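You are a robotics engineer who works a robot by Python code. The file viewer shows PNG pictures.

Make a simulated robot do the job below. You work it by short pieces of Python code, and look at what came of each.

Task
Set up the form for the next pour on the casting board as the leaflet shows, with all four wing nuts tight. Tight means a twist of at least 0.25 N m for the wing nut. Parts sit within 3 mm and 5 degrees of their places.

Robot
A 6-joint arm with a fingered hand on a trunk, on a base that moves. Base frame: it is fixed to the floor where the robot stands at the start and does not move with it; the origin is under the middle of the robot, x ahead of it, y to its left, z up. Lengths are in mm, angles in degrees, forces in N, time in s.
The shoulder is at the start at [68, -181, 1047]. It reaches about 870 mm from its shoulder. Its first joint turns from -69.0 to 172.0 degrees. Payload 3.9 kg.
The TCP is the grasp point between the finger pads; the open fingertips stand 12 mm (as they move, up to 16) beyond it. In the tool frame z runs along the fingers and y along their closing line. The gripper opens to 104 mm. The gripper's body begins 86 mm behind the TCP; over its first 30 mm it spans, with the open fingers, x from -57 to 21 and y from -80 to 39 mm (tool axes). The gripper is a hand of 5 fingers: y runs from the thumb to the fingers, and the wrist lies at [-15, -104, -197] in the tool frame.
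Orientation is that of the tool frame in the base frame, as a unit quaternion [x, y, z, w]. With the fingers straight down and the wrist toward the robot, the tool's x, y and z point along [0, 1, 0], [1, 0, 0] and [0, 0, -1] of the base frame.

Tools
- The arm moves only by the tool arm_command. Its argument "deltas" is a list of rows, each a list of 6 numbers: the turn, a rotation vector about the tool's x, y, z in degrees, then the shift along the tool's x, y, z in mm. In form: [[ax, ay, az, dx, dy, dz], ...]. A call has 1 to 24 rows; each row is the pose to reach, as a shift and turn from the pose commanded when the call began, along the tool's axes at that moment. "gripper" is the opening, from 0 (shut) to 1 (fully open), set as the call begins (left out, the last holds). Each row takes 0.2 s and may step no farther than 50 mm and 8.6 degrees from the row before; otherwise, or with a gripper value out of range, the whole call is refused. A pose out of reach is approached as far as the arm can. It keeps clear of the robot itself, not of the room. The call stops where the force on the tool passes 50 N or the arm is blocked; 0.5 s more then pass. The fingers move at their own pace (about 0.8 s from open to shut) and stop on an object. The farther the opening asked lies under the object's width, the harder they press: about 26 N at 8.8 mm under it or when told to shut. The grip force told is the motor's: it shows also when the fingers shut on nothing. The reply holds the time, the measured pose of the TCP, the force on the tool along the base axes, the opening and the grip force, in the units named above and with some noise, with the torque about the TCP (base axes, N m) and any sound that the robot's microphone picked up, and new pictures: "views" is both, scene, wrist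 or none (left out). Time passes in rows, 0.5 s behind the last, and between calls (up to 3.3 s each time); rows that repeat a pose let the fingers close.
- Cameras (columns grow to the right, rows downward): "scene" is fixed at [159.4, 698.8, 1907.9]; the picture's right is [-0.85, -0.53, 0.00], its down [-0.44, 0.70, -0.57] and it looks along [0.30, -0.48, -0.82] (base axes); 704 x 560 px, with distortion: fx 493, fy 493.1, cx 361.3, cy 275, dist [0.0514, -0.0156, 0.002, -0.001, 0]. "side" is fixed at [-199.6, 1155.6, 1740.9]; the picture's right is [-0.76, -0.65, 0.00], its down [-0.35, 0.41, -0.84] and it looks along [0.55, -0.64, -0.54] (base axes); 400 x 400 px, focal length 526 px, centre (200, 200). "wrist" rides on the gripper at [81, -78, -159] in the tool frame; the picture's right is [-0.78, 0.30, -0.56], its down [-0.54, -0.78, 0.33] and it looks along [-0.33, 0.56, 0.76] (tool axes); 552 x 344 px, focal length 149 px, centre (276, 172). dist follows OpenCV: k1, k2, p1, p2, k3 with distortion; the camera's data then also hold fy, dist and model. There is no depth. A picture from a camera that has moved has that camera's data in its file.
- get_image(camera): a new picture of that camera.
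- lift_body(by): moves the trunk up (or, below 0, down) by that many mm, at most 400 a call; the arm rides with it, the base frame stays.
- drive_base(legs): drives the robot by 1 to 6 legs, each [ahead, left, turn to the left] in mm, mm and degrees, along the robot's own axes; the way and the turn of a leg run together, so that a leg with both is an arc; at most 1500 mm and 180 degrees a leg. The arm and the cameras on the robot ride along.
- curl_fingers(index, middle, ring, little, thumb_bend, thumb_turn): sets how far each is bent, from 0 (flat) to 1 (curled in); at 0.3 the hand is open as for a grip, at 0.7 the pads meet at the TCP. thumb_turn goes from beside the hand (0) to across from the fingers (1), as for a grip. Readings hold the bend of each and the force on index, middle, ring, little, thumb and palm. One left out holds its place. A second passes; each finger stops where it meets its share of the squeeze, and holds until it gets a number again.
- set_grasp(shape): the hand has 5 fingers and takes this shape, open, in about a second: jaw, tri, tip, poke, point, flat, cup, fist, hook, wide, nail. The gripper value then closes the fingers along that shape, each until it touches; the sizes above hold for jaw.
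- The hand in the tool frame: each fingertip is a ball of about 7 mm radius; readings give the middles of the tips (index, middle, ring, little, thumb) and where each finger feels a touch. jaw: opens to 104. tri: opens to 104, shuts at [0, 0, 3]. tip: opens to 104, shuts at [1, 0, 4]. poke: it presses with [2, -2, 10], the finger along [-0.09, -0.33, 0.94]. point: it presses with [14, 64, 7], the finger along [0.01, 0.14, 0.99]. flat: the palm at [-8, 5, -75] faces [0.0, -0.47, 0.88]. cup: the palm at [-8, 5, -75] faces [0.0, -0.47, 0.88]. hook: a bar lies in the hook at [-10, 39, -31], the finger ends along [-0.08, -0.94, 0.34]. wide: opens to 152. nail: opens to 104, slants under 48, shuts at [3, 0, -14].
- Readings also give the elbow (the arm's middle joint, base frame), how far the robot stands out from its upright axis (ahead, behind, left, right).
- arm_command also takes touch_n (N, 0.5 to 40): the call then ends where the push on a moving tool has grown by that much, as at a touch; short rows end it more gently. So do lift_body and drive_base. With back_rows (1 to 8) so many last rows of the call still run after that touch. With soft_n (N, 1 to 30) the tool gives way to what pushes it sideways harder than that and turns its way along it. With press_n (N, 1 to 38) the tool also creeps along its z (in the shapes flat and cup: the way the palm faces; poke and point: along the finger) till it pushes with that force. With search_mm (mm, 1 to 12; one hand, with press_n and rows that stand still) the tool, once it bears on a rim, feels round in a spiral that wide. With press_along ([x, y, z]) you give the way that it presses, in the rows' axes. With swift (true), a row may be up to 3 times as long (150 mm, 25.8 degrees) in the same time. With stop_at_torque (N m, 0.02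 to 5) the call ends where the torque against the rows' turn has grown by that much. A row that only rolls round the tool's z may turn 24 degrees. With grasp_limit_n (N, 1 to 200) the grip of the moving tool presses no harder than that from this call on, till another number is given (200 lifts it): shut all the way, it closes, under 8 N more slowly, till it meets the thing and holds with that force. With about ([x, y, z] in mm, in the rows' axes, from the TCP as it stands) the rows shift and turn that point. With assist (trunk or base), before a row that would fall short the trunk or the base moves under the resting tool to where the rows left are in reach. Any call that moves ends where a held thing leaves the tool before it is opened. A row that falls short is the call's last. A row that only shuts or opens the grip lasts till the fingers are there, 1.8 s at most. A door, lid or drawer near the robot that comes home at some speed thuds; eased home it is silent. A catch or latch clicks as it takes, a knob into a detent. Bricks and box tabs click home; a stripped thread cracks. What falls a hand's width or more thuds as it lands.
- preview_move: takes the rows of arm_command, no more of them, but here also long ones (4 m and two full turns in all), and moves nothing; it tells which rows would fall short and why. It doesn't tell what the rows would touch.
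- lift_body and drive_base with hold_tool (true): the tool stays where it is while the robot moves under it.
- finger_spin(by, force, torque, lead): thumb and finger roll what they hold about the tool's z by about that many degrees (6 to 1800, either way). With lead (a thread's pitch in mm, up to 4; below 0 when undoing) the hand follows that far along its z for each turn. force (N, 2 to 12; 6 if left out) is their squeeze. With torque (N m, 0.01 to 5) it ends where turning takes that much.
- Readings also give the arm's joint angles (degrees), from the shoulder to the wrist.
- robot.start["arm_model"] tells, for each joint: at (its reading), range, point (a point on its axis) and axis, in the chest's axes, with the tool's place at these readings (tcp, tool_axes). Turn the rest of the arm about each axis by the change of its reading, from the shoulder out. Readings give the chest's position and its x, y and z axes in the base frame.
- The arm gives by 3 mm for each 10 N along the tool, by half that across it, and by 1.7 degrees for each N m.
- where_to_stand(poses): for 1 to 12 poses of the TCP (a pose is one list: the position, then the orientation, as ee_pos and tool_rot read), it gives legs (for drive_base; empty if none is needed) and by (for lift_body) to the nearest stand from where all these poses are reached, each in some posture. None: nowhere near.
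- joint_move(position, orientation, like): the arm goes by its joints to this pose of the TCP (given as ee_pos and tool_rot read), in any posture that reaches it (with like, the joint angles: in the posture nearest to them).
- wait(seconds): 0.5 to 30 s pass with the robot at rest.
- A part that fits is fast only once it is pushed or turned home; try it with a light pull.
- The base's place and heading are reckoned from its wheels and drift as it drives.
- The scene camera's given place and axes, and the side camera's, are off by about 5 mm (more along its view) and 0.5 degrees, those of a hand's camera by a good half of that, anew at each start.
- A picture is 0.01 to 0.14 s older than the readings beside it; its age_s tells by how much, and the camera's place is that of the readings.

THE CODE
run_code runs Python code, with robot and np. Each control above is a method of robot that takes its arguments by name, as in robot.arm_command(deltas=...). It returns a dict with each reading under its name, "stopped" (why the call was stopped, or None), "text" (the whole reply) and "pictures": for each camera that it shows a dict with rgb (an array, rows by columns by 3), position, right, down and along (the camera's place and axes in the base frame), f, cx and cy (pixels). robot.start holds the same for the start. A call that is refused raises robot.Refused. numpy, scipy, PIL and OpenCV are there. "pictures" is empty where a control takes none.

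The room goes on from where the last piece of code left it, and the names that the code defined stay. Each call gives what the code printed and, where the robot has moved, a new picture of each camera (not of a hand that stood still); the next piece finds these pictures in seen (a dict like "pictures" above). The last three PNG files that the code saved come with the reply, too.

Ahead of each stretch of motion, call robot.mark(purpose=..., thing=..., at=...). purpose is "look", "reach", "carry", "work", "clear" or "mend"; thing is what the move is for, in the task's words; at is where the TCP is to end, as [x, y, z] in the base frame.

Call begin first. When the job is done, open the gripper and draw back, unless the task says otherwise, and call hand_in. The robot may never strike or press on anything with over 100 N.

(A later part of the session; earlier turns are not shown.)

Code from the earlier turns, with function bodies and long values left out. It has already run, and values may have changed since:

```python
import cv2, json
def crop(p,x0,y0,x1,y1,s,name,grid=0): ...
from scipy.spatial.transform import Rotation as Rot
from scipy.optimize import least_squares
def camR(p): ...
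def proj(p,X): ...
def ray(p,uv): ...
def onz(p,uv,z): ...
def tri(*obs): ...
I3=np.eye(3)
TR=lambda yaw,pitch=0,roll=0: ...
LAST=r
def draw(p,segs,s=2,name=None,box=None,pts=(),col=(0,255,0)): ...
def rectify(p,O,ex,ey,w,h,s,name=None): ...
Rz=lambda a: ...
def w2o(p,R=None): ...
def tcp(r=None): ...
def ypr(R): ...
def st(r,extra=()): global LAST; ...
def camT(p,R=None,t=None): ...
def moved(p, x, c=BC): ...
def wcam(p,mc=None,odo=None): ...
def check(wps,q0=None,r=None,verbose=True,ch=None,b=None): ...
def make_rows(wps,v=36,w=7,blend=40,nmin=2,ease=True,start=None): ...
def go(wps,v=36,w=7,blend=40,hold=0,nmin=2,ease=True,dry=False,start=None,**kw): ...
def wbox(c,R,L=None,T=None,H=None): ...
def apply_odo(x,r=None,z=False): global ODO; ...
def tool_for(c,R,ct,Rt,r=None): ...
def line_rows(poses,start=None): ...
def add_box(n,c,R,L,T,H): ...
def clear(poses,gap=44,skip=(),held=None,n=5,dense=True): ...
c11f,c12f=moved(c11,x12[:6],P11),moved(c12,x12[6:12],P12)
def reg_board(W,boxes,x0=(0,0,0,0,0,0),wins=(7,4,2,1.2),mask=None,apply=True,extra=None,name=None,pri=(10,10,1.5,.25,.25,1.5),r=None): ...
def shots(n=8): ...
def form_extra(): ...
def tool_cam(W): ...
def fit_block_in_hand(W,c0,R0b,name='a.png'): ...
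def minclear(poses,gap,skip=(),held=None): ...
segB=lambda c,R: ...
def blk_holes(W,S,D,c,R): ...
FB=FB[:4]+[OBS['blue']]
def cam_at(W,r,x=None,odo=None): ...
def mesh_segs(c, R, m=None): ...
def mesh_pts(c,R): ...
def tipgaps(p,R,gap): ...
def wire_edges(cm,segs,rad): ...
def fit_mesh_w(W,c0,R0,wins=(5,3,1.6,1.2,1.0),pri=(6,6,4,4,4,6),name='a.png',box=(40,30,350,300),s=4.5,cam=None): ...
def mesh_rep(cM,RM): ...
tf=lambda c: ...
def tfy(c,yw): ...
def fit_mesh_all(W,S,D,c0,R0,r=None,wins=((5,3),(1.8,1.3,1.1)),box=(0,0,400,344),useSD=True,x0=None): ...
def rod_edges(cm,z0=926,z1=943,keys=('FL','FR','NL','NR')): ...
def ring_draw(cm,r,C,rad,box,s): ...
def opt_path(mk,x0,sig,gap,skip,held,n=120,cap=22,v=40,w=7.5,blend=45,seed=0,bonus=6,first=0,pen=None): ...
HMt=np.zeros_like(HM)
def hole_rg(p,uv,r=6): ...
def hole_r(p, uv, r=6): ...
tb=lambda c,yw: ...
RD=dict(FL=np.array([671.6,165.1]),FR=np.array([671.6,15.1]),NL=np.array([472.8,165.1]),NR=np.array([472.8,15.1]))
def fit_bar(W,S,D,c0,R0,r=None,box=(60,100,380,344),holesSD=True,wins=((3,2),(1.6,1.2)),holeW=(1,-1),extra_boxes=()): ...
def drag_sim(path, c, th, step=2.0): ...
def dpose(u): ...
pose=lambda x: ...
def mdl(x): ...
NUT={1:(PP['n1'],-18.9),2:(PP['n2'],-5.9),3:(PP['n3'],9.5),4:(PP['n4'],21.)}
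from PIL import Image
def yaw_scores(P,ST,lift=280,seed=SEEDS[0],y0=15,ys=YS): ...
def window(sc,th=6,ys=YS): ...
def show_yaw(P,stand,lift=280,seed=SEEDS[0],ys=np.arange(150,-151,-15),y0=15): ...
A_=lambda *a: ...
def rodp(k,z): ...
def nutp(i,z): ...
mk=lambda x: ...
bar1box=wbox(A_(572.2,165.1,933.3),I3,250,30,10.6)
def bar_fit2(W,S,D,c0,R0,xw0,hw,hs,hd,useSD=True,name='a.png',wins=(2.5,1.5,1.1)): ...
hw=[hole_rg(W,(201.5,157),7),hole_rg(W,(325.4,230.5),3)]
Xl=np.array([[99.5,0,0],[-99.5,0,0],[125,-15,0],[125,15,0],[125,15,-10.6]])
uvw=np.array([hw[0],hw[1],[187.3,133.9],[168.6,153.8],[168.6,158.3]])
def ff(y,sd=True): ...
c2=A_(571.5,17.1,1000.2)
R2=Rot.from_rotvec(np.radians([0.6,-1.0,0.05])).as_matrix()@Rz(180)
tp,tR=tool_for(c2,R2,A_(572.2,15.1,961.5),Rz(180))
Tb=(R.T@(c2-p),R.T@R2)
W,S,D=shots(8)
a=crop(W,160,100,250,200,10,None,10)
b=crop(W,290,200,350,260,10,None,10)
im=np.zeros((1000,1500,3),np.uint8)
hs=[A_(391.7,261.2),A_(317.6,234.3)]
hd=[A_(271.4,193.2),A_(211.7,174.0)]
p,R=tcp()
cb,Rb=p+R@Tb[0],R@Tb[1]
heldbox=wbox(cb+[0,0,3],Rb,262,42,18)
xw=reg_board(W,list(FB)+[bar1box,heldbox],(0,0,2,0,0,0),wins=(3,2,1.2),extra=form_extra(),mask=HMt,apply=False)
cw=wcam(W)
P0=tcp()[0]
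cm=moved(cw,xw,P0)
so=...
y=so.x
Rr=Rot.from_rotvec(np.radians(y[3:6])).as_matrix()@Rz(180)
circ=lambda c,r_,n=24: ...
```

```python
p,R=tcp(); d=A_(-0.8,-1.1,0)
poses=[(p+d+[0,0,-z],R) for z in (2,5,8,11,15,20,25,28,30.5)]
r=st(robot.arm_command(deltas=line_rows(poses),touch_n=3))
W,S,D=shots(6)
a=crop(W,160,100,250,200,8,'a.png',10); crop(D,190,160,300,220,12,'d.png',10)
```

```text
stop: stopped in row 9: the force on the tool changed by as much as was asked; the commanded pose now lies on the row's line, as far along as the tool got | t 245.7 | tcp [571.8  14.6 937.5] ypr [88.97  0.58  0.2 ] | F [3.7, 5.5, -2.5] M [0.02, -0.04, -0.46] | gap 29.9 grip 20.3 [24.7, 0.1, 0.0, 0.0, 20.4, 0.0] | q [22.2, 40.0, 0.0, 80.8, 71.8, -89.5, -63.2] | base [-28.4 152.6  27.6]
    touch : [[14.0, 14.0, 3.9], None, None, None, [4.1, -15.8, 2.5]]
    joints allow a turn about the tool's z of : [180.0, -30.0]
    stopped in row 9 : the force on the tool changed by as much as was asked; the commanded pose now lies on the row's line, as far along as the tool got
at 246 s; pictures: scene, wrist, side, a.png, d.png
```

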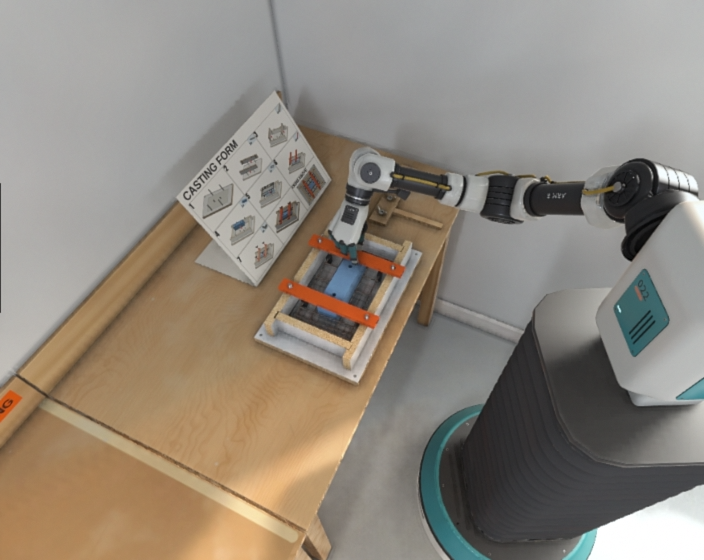

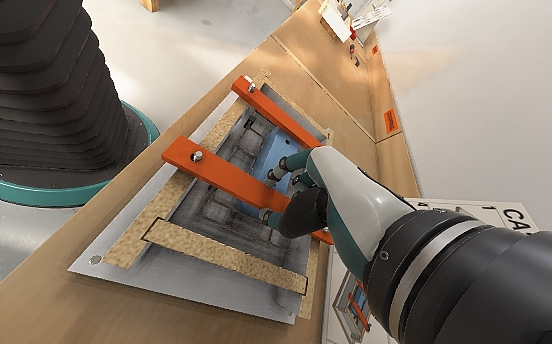

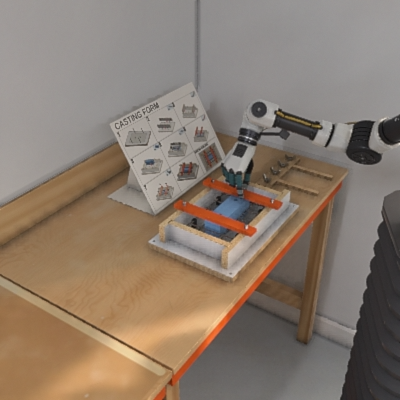

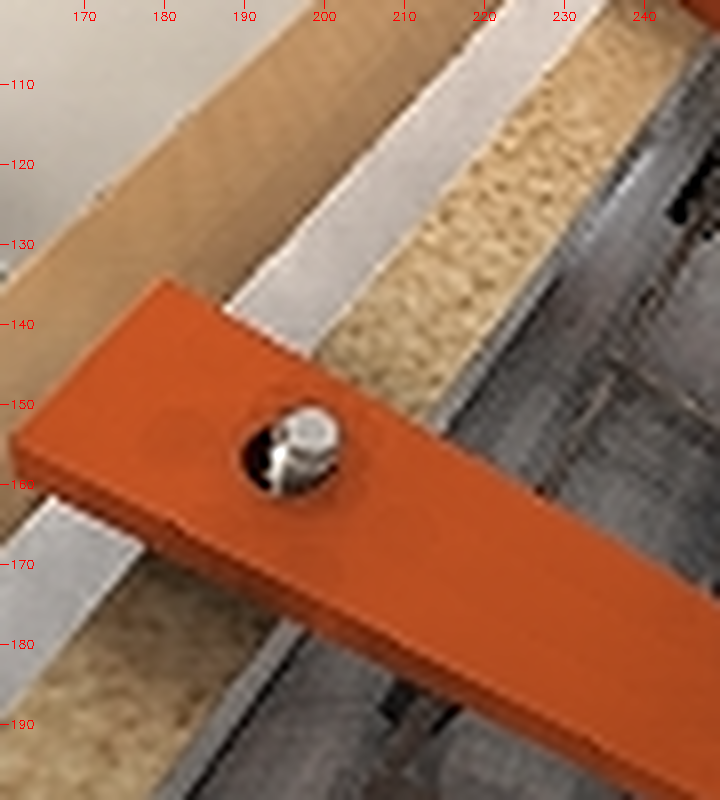

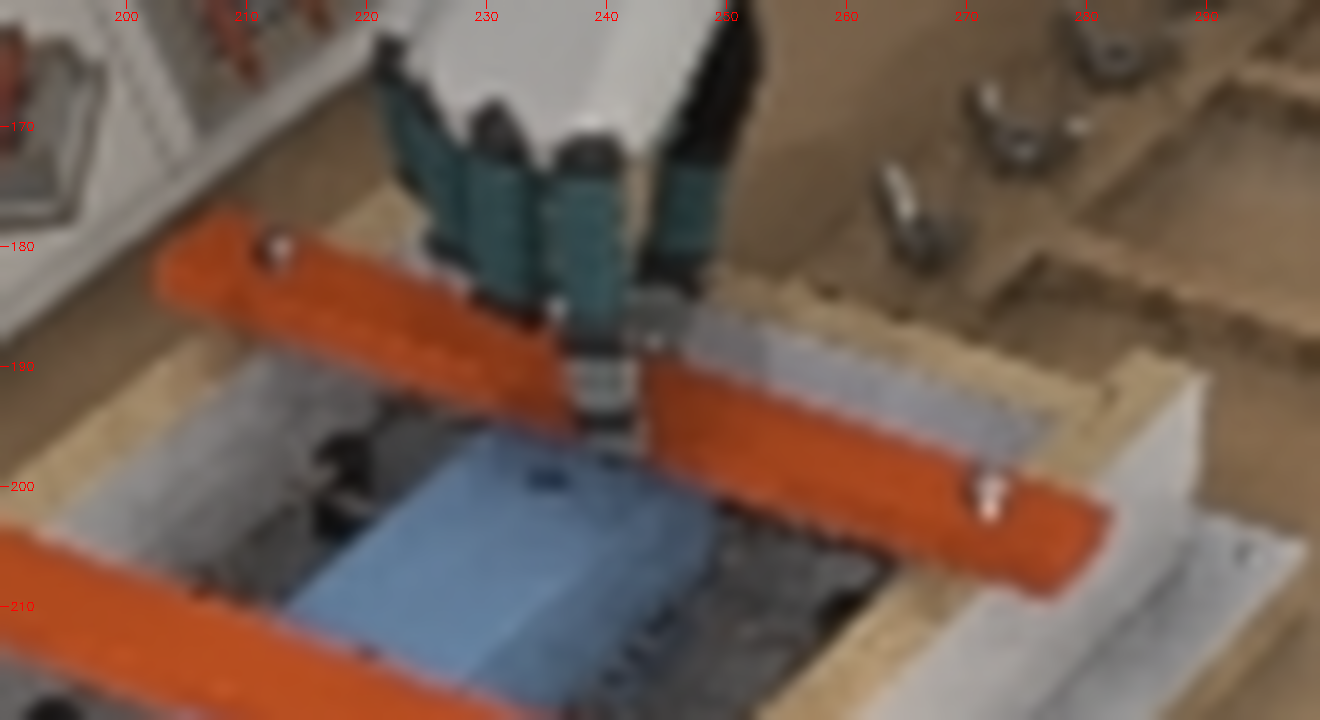

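```python
bar2box=wbox(A_(572.2,15.1,933.3),I3,250,30,10.6); FB2=list(FB)+[bar1box,bar2box]
x3=reg_board(W,list(FB)+[bar1box,wbox(A_(572.2,15.1,939),I3,262,42,18)],(1,1,2,0,0,0),wins=(3,2,1.2),extra=form_extra(),mask=HMt,apply=False)
print(LAST['fingertips'],LAST['bend'])
Image.fromarray(c11f if isinstance(c11f,np.ndarray) else c11f['rgb']).save('a.png')
crop(S,365,160,465,235,12,'s.png',10)
```

```text
x [ 2.09  1.35  1.07  0.07 -0.37 -0.  ] sd [0.09 0.18 0.17 0.1  0.06 0.03]
   edges [(1, 6, -0.32), (2, 22, -0.55), (3, 18, -0.02), (4, 3, 0.14), (5, 116, -0.09), (6, 70, -0.05), (7, 27, 0.01), (8, 1, -0.13), (9, 3, -0.22), (10, 57, 0.39), (11, 27, -0.34), (12, 4, -0.11), (13, 21, -0.05), (14, 25, -0.46), (15, 4, -0.68), (16, 15, 0.23), (17, 1, 0.62), (18, 14, 0.6), (19, 1, 0.15), (23, 1, -0.18), (25, 16, 0.03), (26, 1, -0.62), (27, 9, 0.02), (28, 1, 0.87)]
[[15.8, 16.9, 4.1], [-7.6, -1.8, -57.7], [-25.0, -3.9, -65.3], [-36.1, -6.1, -69.6], [4.2, -19.7, 2.8]] [0.6, 1.0, 1.0, 1.0, 0.61, 0.99]
at 246 s; pictures: a.png, s.png
```

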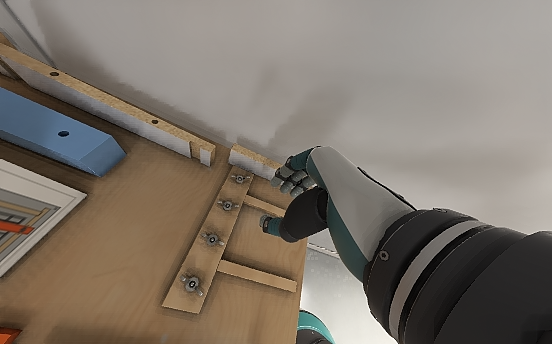

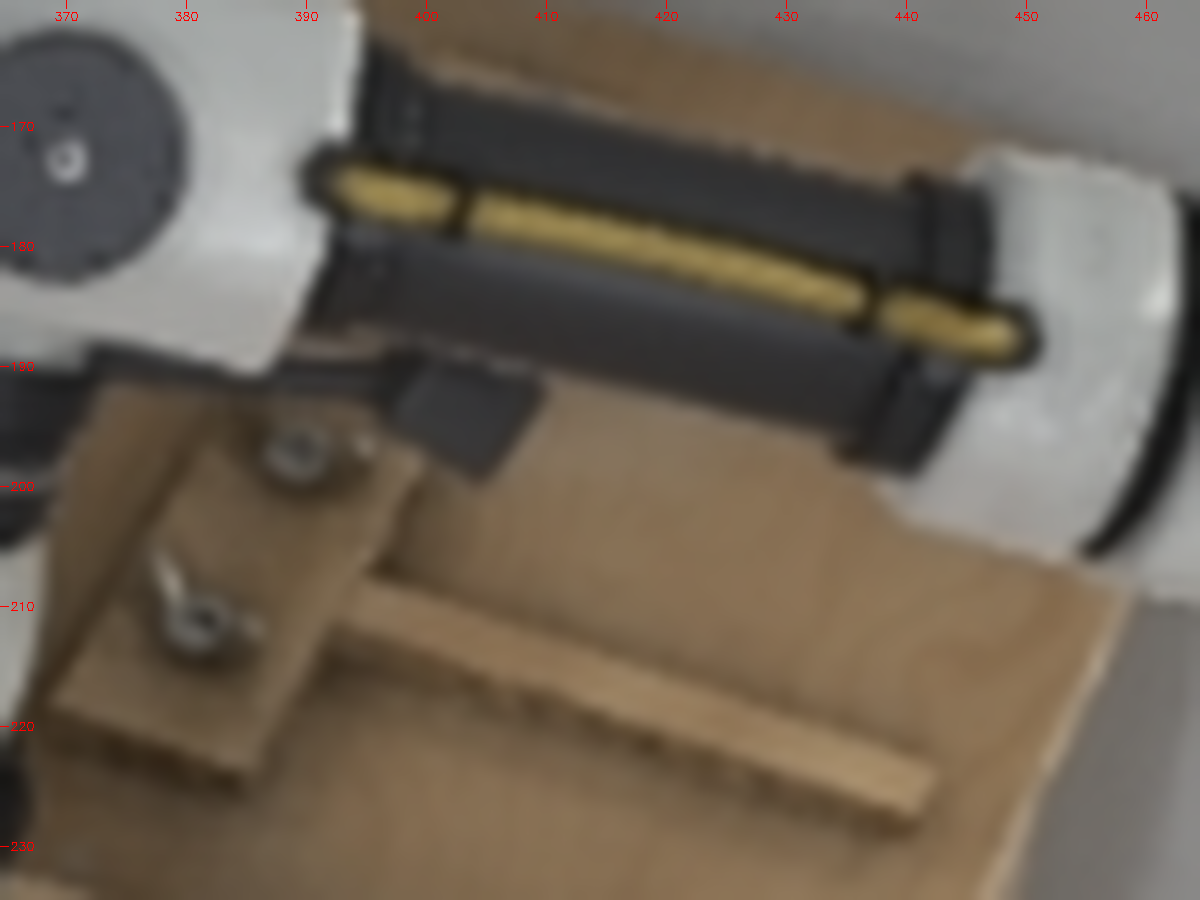

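```python
apply_odo(A_(1.5,1.3,0,0,0,0))
add_box('bar2',A_(572.2,15.1,933.3),I3,250,30,10.6)
p,R=tcp(); y1=NUT[1][1]+90
wps=[(p+[0,0,42],R),(A_(586,-130,972),TR(78)),(nutp(1,935),TR(y1)),(nutp(1,902),TR(y1))]
rows,poses=make_rows(wps,36,7,30,2,True,None); poses=[(p,R),(p,R),(p+[0,0,3],R)]+poses+[poses[-1]]
clear(poses[3:],44,('bar2','nuts')); check([tcp()]+poses); print(len(poses))
robot.mark(purpose='clear',thing='second orange clamp bar',at=w2o(p+[0,0,42]).tolist())
r=st(robot.arm_command(deltas=line_rows([(p,R),(p,R),(p+[0,0,4],R),(p+[0,0,18],R),(p+[0,-4,34],R)]),gripper=0.42))
robot.mark(purpose='reach',thing='first wing nut',at=w2o(nutp(1,870)).tolist())
wps=[(A_(586,-130,976),TR(78)),(nutp(1,935),TR(y1)),(nutp(1,902),TR(y1))]
rows,poses=make_rows(wps,36,7,30,2,True,None); clear([tcp()]+poses,44,('nuts',))
r=go(wps,v=36,blend=30,hold=1,gripper=0.32)
W,S,D=shots(10)
crop(W,215,150,335,270,9,'a.png',10); crop(D,190,130,320,220,10,'d.png',10)
```

```text
clear: [('blue', 23, [-11, 30, 4]), ('eR', 40, [0, -30, 3]), ('table', 41, [-11, 30, 4]), ('mesh', 47, [-11, 30, 4]), ('rodFR', 54, [-43, 30, -13])]
  check: joint margin 24, self 158 mm, room 101 mm, |q6| 79 end q [ 25.  55.  46.  85. -80. -83.]
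14
stop: None | t 248.6 | tcp [569.9   8.9 971.8] ypr [89.55  0.59  0.31] | F [0.4, -0.9, -0.2] M [0.0, 0.01, -0.01] | gap 43.7 grip 0.0 [0.0, 0.0, 0.0, 0.1, 0.0, 0.0] | q [22.2, 43.5, 0.0, 84.9, 75.4, -91.6, -59.5] | base [-27.  153.8  27.6]
    joints allow a turn about the tool's z of : [170.0, -30.0]
  clear: [('bar2', 28, [-11, 30, 4]), ('blue', 40, [-11, 30, 4]), ('eR', 41, [0, -30, 3]), ('table', 41, [-11, 30, 4]), ('board', 56, [5, 35, -6])]
  check: joint margin 23, self 171 mm, room 101 mm, |q6| 80 end q [ 25.  54.  46.  84. -80. -83.]
stop: None | t 251.7 | tcp [ 592.  -193.6  902.8] ypr [71.2   0.34  0.04] | F [0.0, 0.5, 0.4] M [0.0, -0.03, 0.0] | gap 31.6 grip 0.1 [0.1, 0.0, 0.0, 0.1, 0.0, 0.0] | q [22.8, 55.0, 0.0, 48.9, 85.5, -79.4, -80.8] | base [-27.  153.8  27.6]
    joints allow a turn about the tool's z of : [200.0, 0.0]
at 252 s; pictures: scene, wrist, side, a.png, d.png
```

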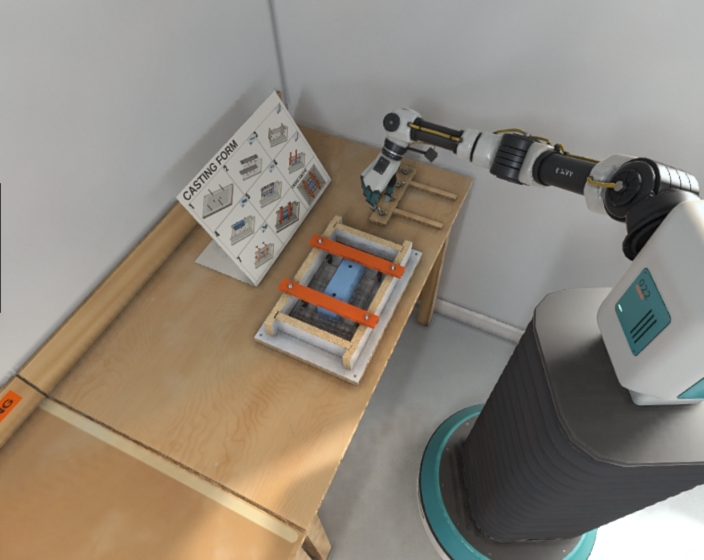

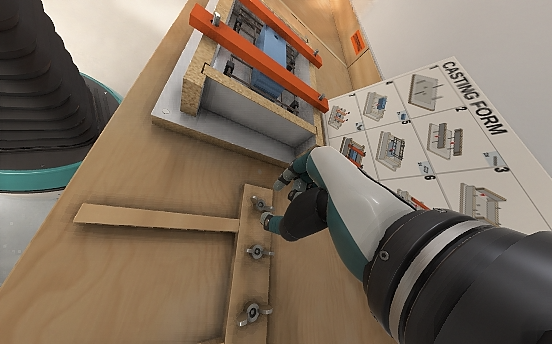

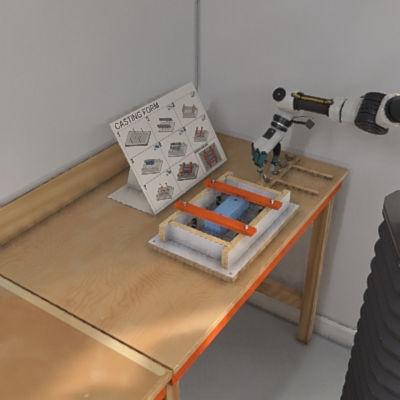

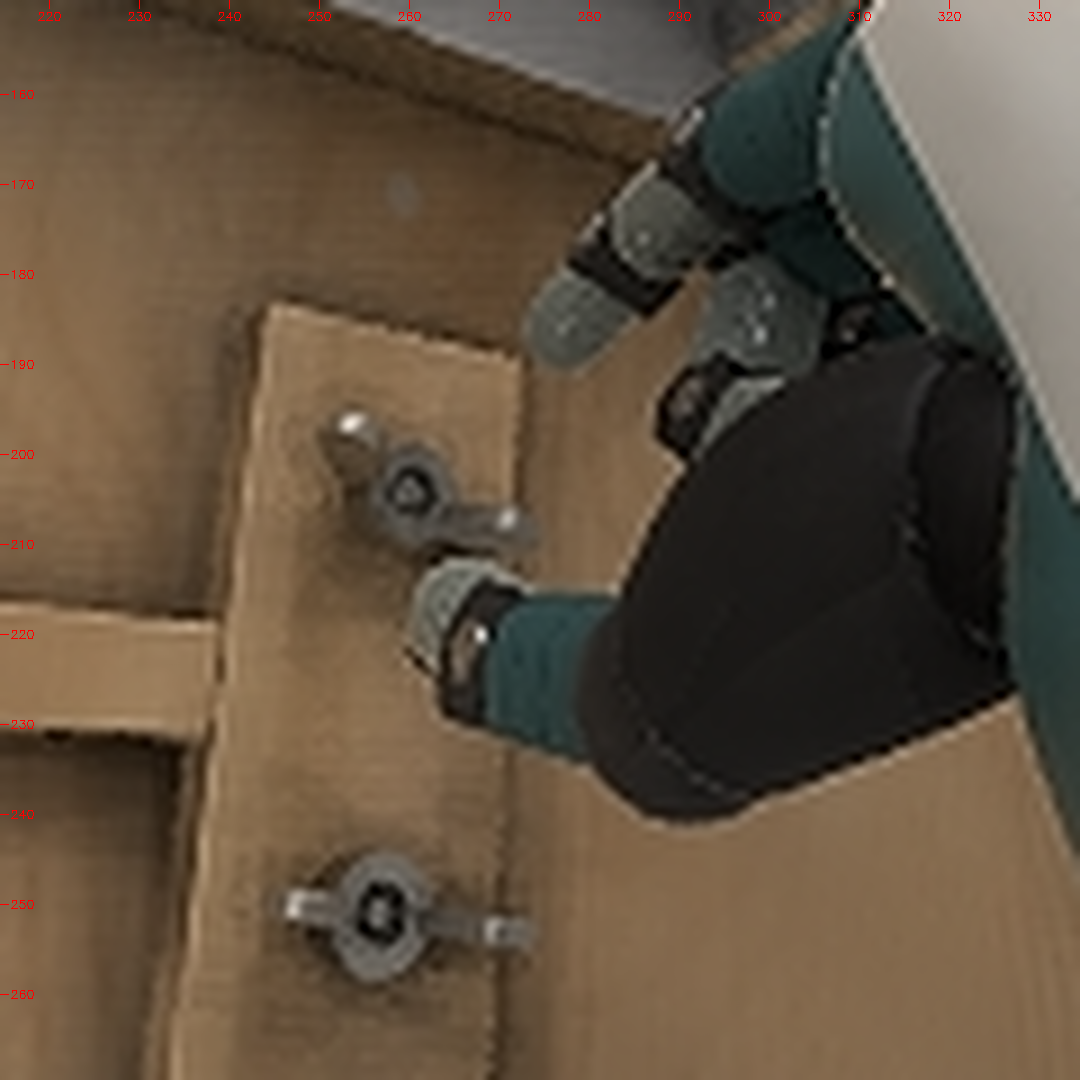

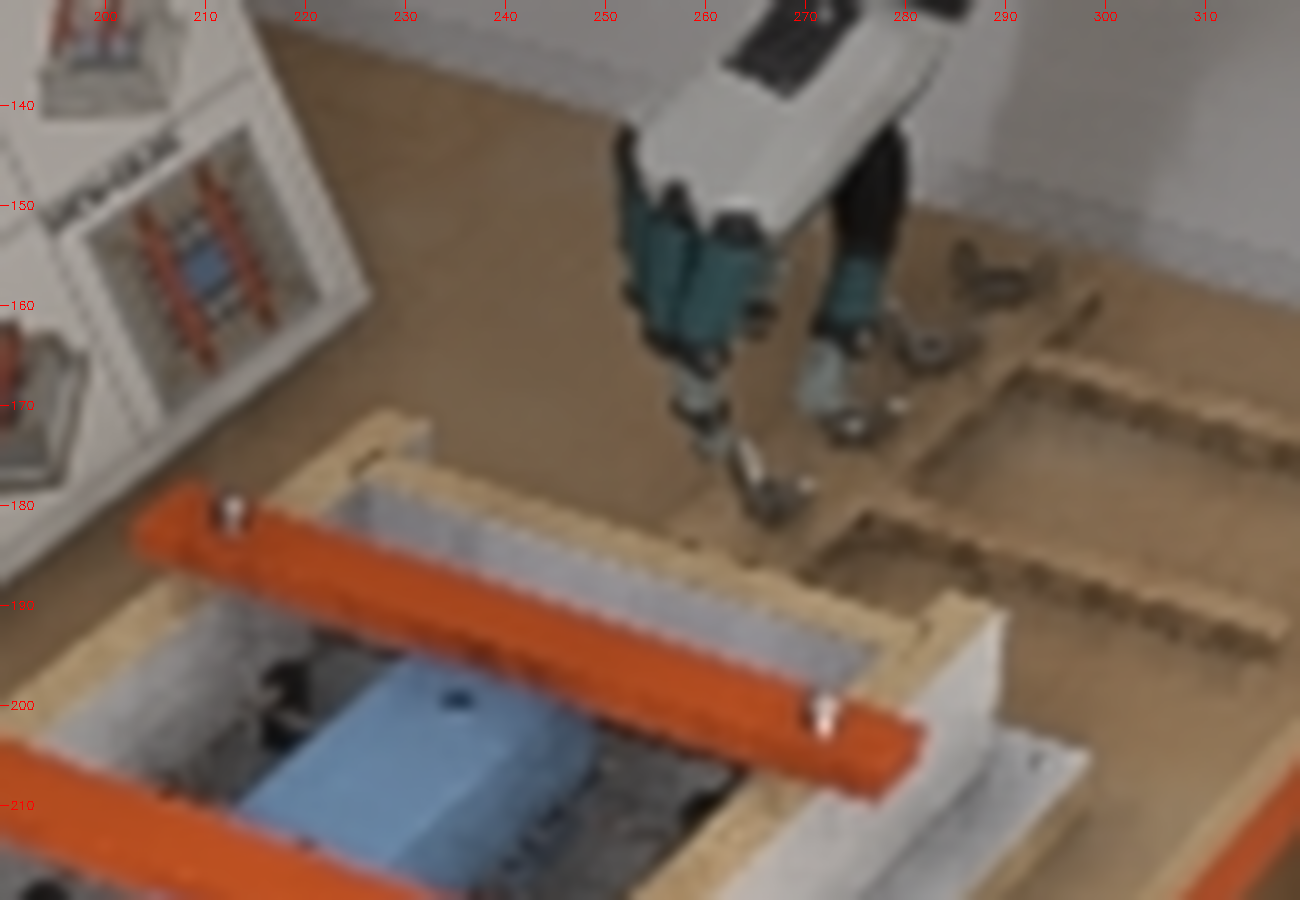

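```python
cw=wcam(W); p,R=tcp(); print(p,ypr(R),LAST['fingertips'])
xw=reg_board(W,FB2,(0,0,1,0,0,0),wins=(4,2,1.2),extra=form_extra(),mask=HMt,apply=False)
cm=moved(cw,xw,p)
for uv,i in (((260.1,204.1),1),((256.7,250.9),2)):
    print(i,onz(cw,uv,867.8).round(1),onz(cm,uv,867.8).round(1),NUT[i])
tips=[p+R@np.array(t) for t in LAST['fingertips']]
draw(cw,[],9,'a.png',box=(215,150,335,270),pts=[tips[0],tips[4]]+[nutp(i,867.8) for i in (1,2)])
crop(W,225,285,285,344,16,'b.png',10)
crop(W,170,0,340,130,7,'c.png',10)
```

```text
[ 592.01 -193.61  902.8 ] [71.2   0.34  0.04] [[0.2, 22.8, 3.8], [-9.5, -3.5, -46.5], [-25.8, -6.4, -55.2], [-35.1, -7.6, -62.7], [0.3, -23.8, 3.5]]
x [ 0.43  1.86  0.28 -0.13 -0.19  0.01] sd [0.22 0.27 0.54 0.08 0.08 0.06]
   edges [(0, 6, -0.79), (1, 8, -0.24), (2, 6, -0.29), (3, 6, 0.31), (4, 17, -0.13), (5, 3, 0.04), (7, 66, 0.01), (8, 48, -0.07), (9, 1, 0.3), (11, 24, 0.23), (12, 3, 0.13), (14, 10, -0.15), (15, 9, -0.49), (17, 5, 0.05), (19, 1, -0.8), (22, 1, -1.04), (23, 15, -0.71), (25, 12, 0.38), (26, 9, 0.39), (27, 1, -0.75), (28, 3, 0.34), (29, 2, 0.68)]
1 [ 591.1 -195.6  867.8] [ 591.8 -193.7  867.8] (array([ 592.26, -195.47,  867.82]), -18.9)
2 [ 591.2 -256.1  867.8] [ 592.  -254.3  867.8] (array([ 592.61, -255.27,  867.79]), -5.9)
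at 252 s; pictures: a.png, b.png, c.png
```

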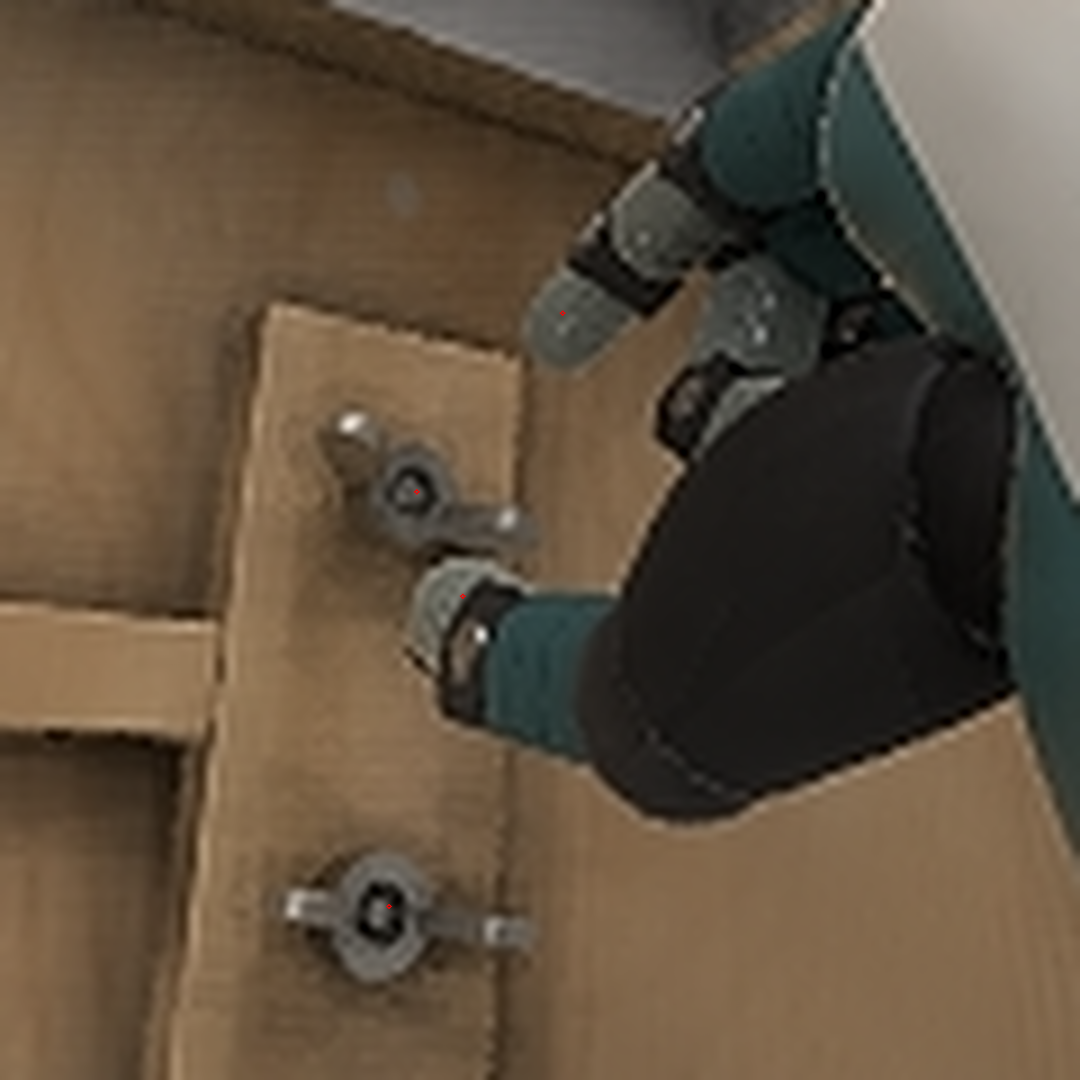

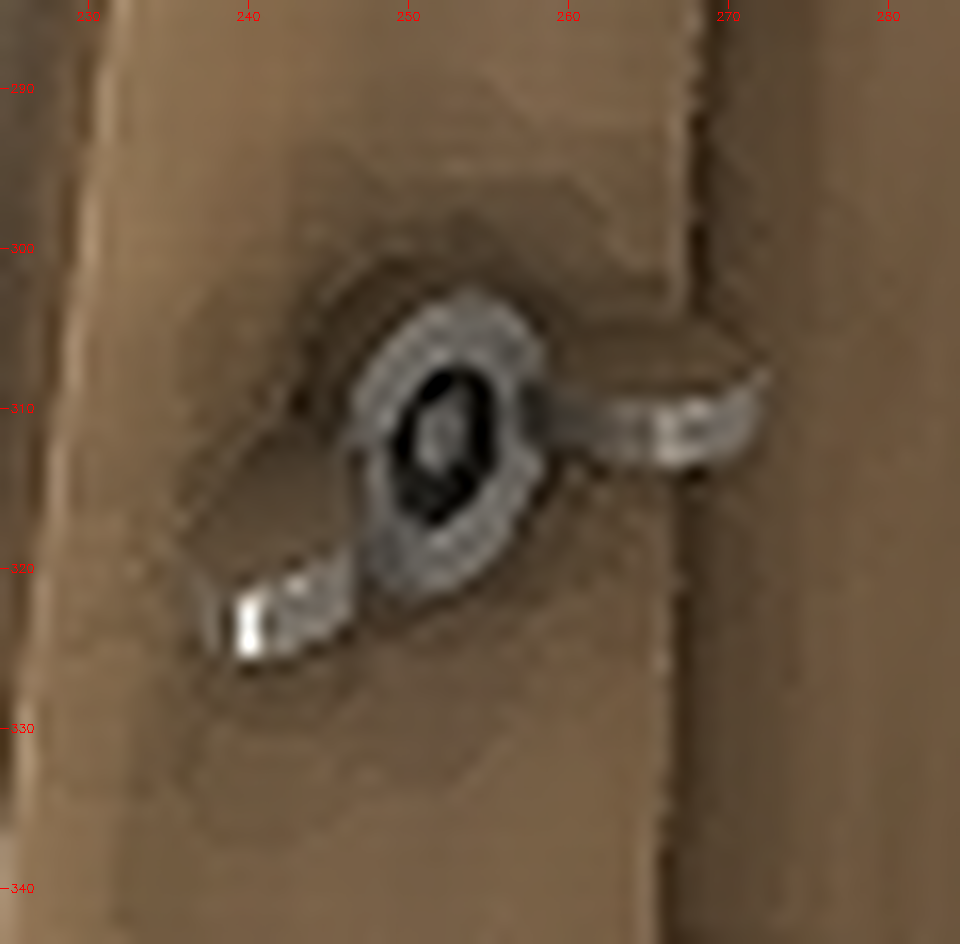

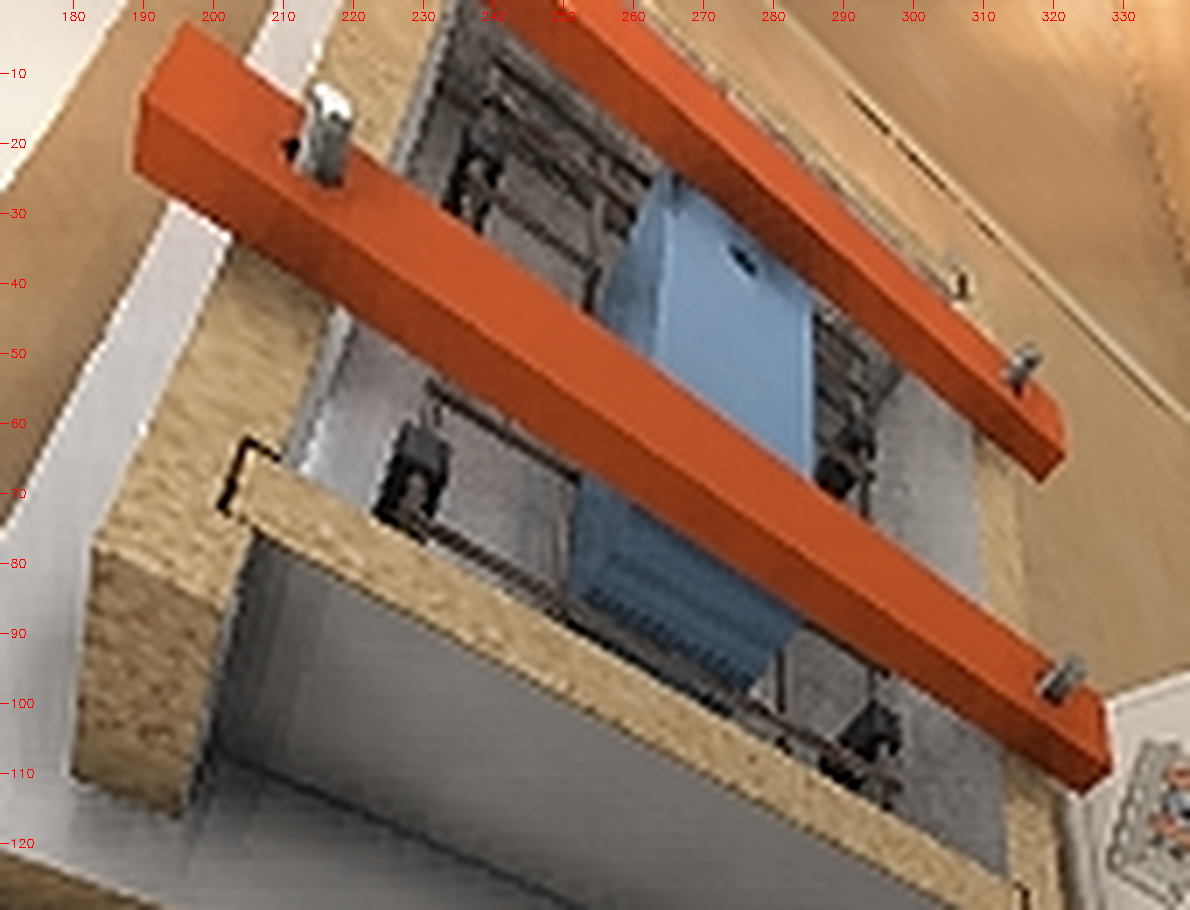

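```python
p,R=tcp(); n_=onz(cw,(260.1,204.1),867.8); Rn=TR(y1)
d=A_(n_[0]-p[0],n_[1]-p[1]+.4,0)
poses=[(p+d+[0,0,-8],Rn),(p+d+[0,0,-18],Rn),(p+d+[0,0,-26],Rn)]
r=st(robot.arm_command(deltas=line_rows(poses)))
p1,R1_=tcp()
r=st(robot.arm_command(deltas=[[0,0,0,0,0,z] for z in (3,5.5,7.5,9.5)],touch_n=1.5))
W,S,D=shots(10); cw=wcam(W); p,R=tcp()
print(onz(cw,(272,200),867.8))
crop(W,235,160,315,240,12,'a.png',10)
```

```text
stop: None | t 252.7 | tcp [ 592.7 -195.7  877.2] ypr [71.31  0.47 -0.07] | F [-0.1, 0.3, 0.0] M [0.0, -0.04, -0.02] | gap 31.6 grip 0.1 [0.0, 0.0, 0.1, 0.0, 0.1, 0.0] | q [28.7, 51.6, 0.0, 38.7, 81.1, -79.4, -87.7] | base [-27.  153.8  27.6]
    joints allow a turn about the tool's z of : [190.0, 0.0]
stop: stopped in row 3: the force on the tool changed by as much as was asked; the commanded pose now lies on the row's line, as far along as the tool got | t 253.8 | tcp [ 591.8 -197.5  874.1] ypr [71.2   0.34  0.04] | F [-0.5, 0.5, -0.5] M [0.02, -0.01, 0.04] | gap 32.0 grip 0.0 [0.3, 0.0, 0.0, 0.0, 0.1, 0.1] | q [29.4, 51.3, 0.0, 37.6, 80.6, -79.4, -88.4] | base [-27.  153.8  27.6]
    touch : [[3.9, 25.4, 12.0], None, None, None, None]
    joints allow a turn about the tool's z of : [190.0, 0.0]
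    stopped in row 3 : the force on the tool changed by as much as was asked; the commanded pose now lies on the row's line, as far along as the tool got
[ 593.49 -195.48  867.8 ]
at 254 s; pictures: scene, wrist, side, a.png
```

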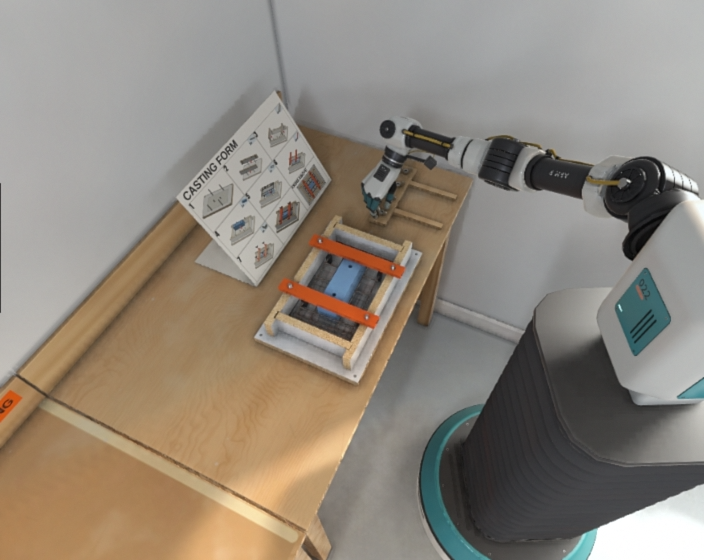

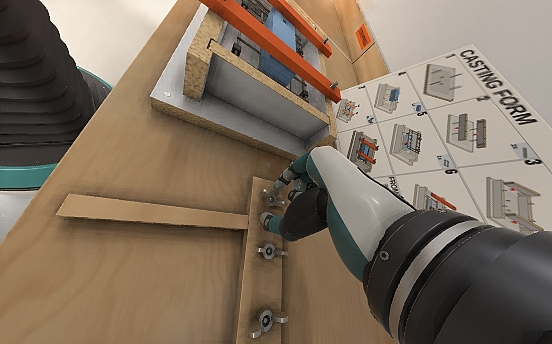

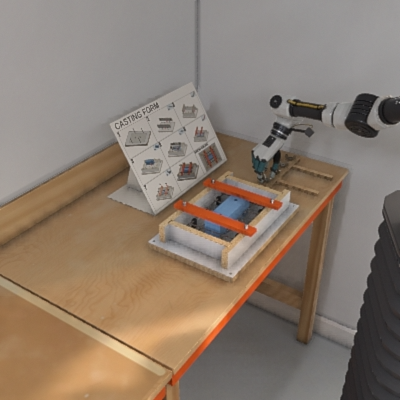

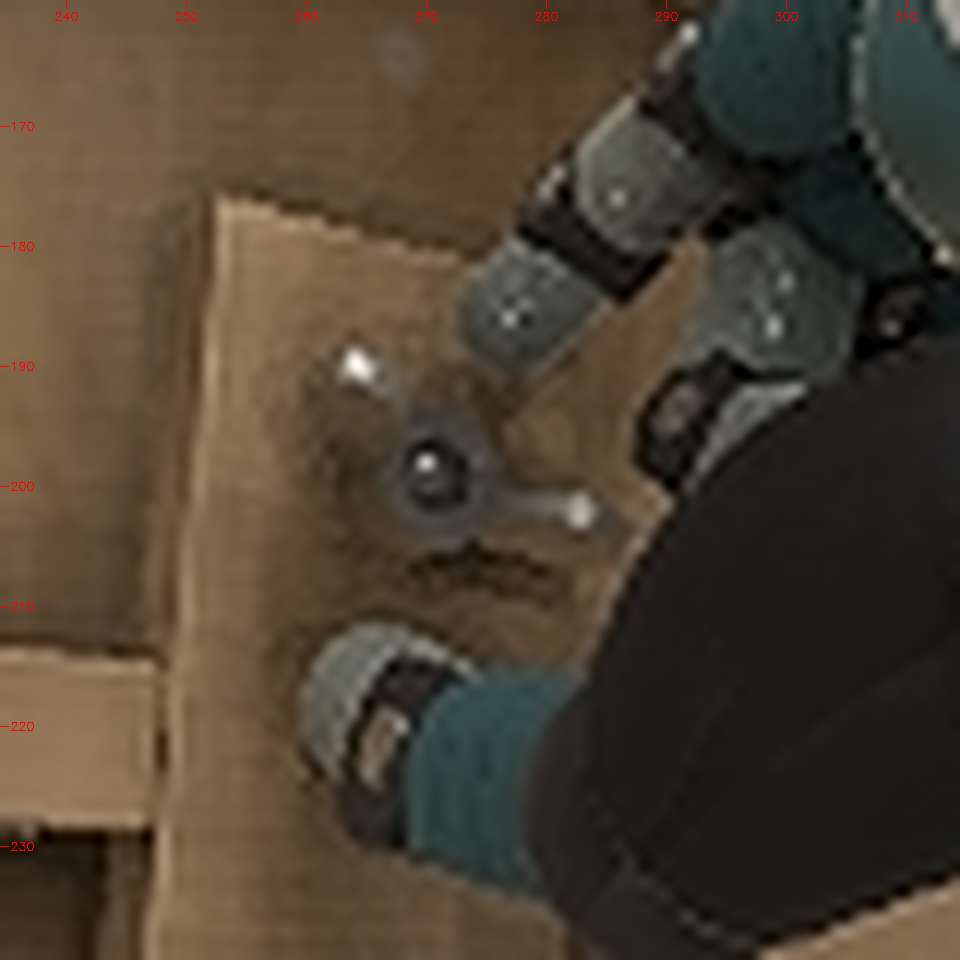

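```python
def tcam(Wp,r=None):
    # wrist camera in the tool frame (mean mount), independent of reading noise
    p,R=tcp(r); cw=wcam(Wp); return camT(cw,R.T,-R.T@p)
ct=tcam(W); print(ct['position'],camR(ct))
def ontz(ct,uv,z):
    d=ray(ct,uv); return ct['position']+d*(z-ct['position'][2])/d[2]
for z in (2,4,6,8): print(z,ontz(ct,(270.6,198.8),z).round(1))
print(LAST['fingertips'],proj(ct,[LAST['fingertips'][0],LAST['fingertips'][4]]))
xw=reg_board(W,FB2,(0,0,1,0,0,0),wins=(4,2,1.2),extra=form_extra(),mask=HMt,apply=False)
cm2=moved(cw,xw,p)
crop(W,235,235,300,344,9,'a.png',10); crop(S,360,175,420,230,16,'s.png',10); crop(D,245,145,300,195,18,'d.png',10)
```

```text
[  81.36  -76.24 -159.76] [[-0.78  0.3  -0.55]
 [-0.53 -0.78  0.33]
 [-0.33  0.55  0.76]]
2 [3.6 0.9 2. ]
4 [2.7 1.8 4. ]
6 [1.7 2.8 6. ]
8 [0.8 3.7 8. ]
[[0.2, 22.8, 3.8], [-9.5, -3.5, -46.5], [-25.8, -6.4, -55.2], [-35.1, -7.6, -62.7], [0.3, -23.8, 3.5]] [[276.88 186.32]
 [265.67 218.24]]
x [ 0.01  0.4   0.91 -0.03 -0.37 -0.02] sd [0.18 0.22 0.32 0.09 0.07 0.06]
   edges [(0, 1, -0.36), (1, 6, -1.07), (2, 11, -0.21), (4, 7, 0.46), (5, 2, -0.63), (7, 75, 0.01), (8, 51, -0.1), (11, 23, 0.31), (14, 10, -0.24), (17, 5, 0.03), (19, 1, -0.74), (21, 2, 0.8), (22, 1, 1.01), (23, 18, -0.02), (25, 11, -0.01), (26, 9, 0.1), (28, 4, 0.18), (29, 3, -0.28), (30, 3, -0.36)]
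at 254 s; pictures: a.png, s.png, d.png
```

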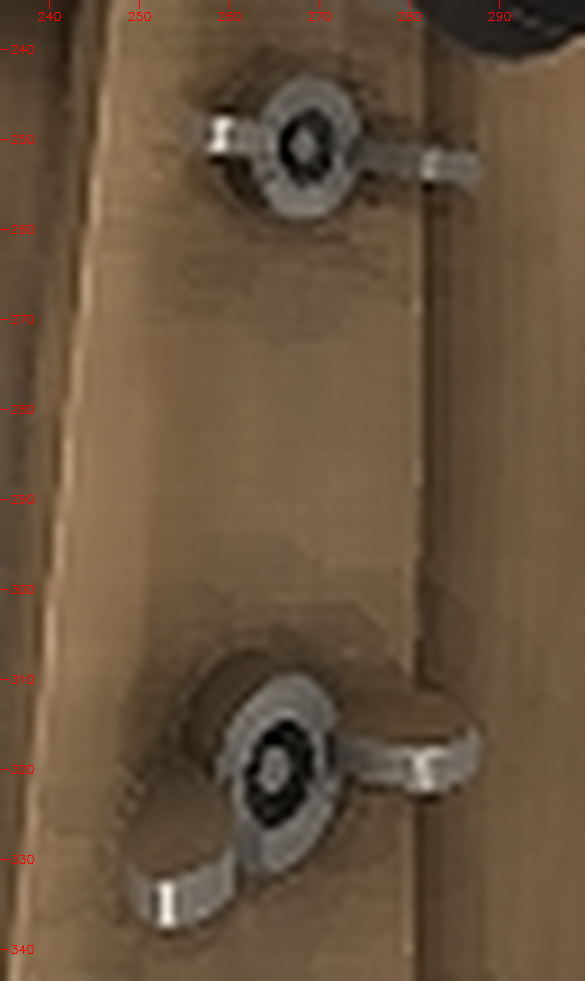

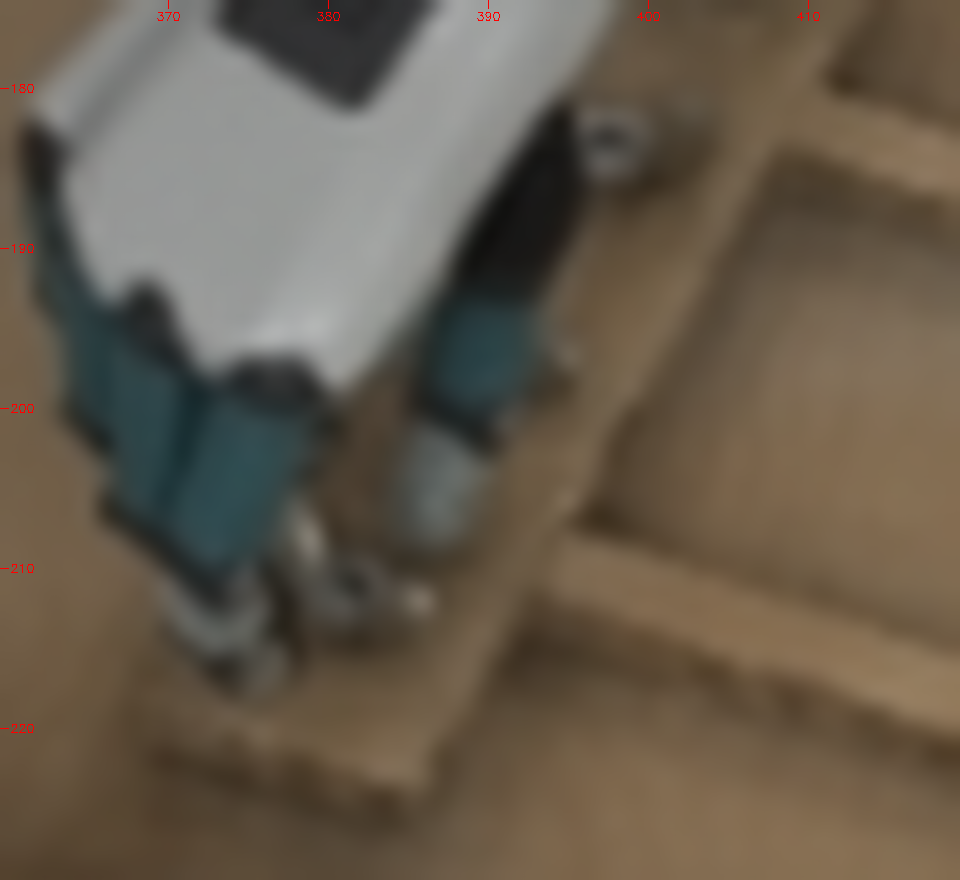

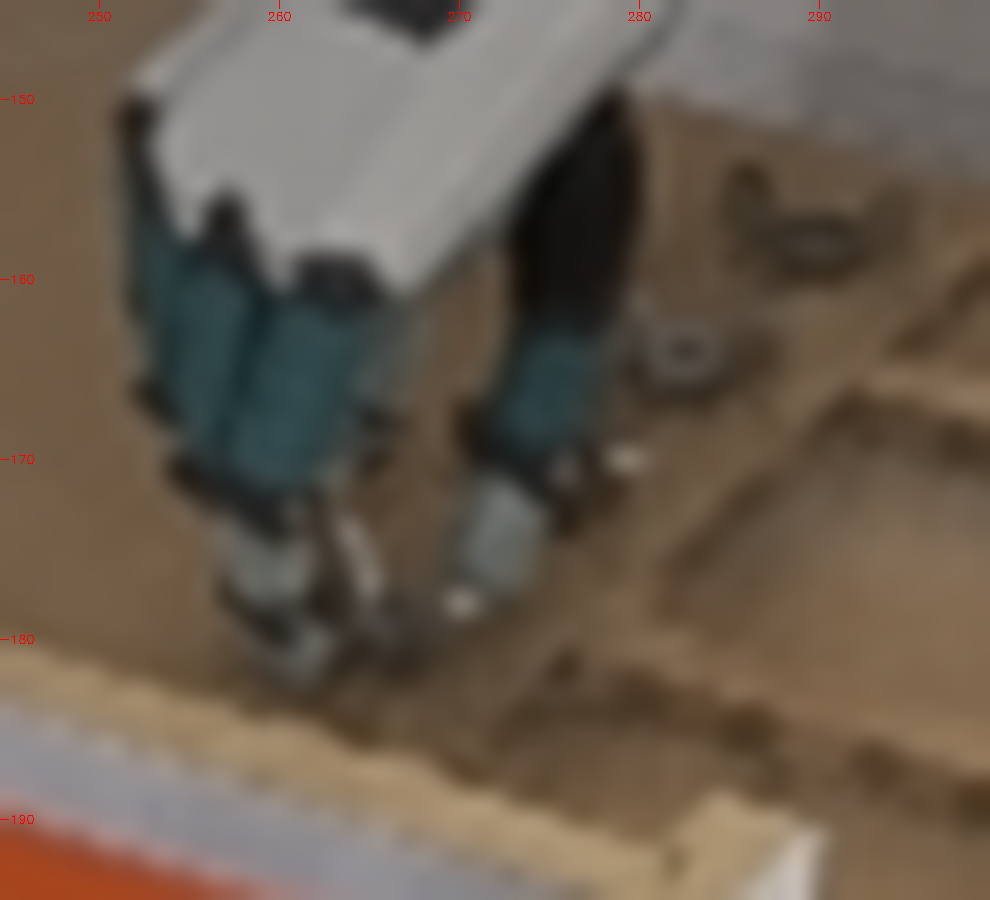

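```python
uv2=[(270.6,198.8),(268.3,250.7),(265.4,320.3)]; uv1=[(260.1,204.1),(256.7,250.9),(252.3,312.2)]
for z in (0,2,4,6,8):
    P=np.array([ontz(ct,u,z) for u in uv2]); print(z,np.linalg.norm(np.diff(P,axis=0),axis=1).round(2))
for u1,u2 in zip(uv1,uv2): print(tri((cm,A_(*u1)),(cm2,A_(*u2))))
print(tri((cm2,A_(*uv2[0])),(S,A_(381.5,211.2))),tri((cm2,A_(*uv2[2])),(S,A_(397.4,183.2)),(D,A_(282.5,164.1))))
def nut_segs(c,th,hh=10.,R_=None):
    # c: centre of the hub's bottom
    Rr=Rz(th) if R_ is None else R_; L=lambda *a: np.array(c)+Rr@A_(*a); sg=[]
    for r_,z in((8,0),(8,hh),(4,hh)):
        a=np.linspace(0,2*np.pi,17); sg+=[(L(r_*np.cos(a[i]),r_*np.sin(a[i]),z),L(r_*np.cos(a[i+1]),r_*np.sin(a[i+1]),z)) for i in range(16)]
    prof=WPROF
    for s_ in(1,-1):
        for y_ in(-1.5,1.5): sg+=[(L(s_*prof[i][0],y_,prof[i][1]),L(s_*prof[i+1][0],y_,prof[i+1][1])) for i in range(len(prof)-1)]
    return sg
WPROF=[(8,1),(17,9),(19.5,14),(18,18.5),(14,20),(10,18),(7,10)]
c3=onz(cm2,uv2[2],870); c2_=onz(cm2,uv2[1],870)
sg=nut_segs(c3-[0,0,8],9.5,8)+nut_segs(c2_-[0,0,8],-5.9,8)
draw(cm2,sg,16,'a.png',box=(240,295,300,344))
# rectified side view of nut 3 in its wing plane
ex=A_(np.cos(np.radians(9.5)),np.sin(np.radians(9.5)),0); ey=A_(-ex[1],ex[0],0)
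im=rectify(cm2,c3-25*ex-1.5*ey+[0,0,20],ex,A_(0,0,-1),50,34,20)
for k in range(0,50,5): cv2.line(im,(k*20,0),(k*20,12),(255,0,0),1); cv2.putText(im,str(k-25),(k*20,26),0,.5,(255,0,0),1)
for k in range(0,34,5): cv2.line(im,(0,k*20),(12,k*20),(255,0,0),1); cv2.putText(im,str(890-k),(14,k*20+5),0,.5,(255,0,0),1)
Image.fromarray(im).save('b.png')
```

```text
0 [58.43 58.34]
2 [59.16 59.07]
4 [59.89 59.8 ]
6 [60.63 60.53]
8 [61.36 61.26]
(array([ 591.11, -193.98,  869.06]), [[-0.01, -0.03], [0.01, 0.03]])
(array([ 592.28, -254.51,  867.23]), [[-0.0, 0.15], [-0.0, -0.17]])
(array([ 591.57, -314.97,  868.98]), [[-0.04, 0.12], [0.04, -0.14]])
(array([ 590.99, -194.45,  870.59]), [[0.54, 0.14], [0.18, 0.19]]) (array([ 593.12, -315.66,  868.71]), [[1.23, 0.3], [0.27, 0.17], [0.0, 0.13]])
at 254 s; pictures: a.png, b.png
```

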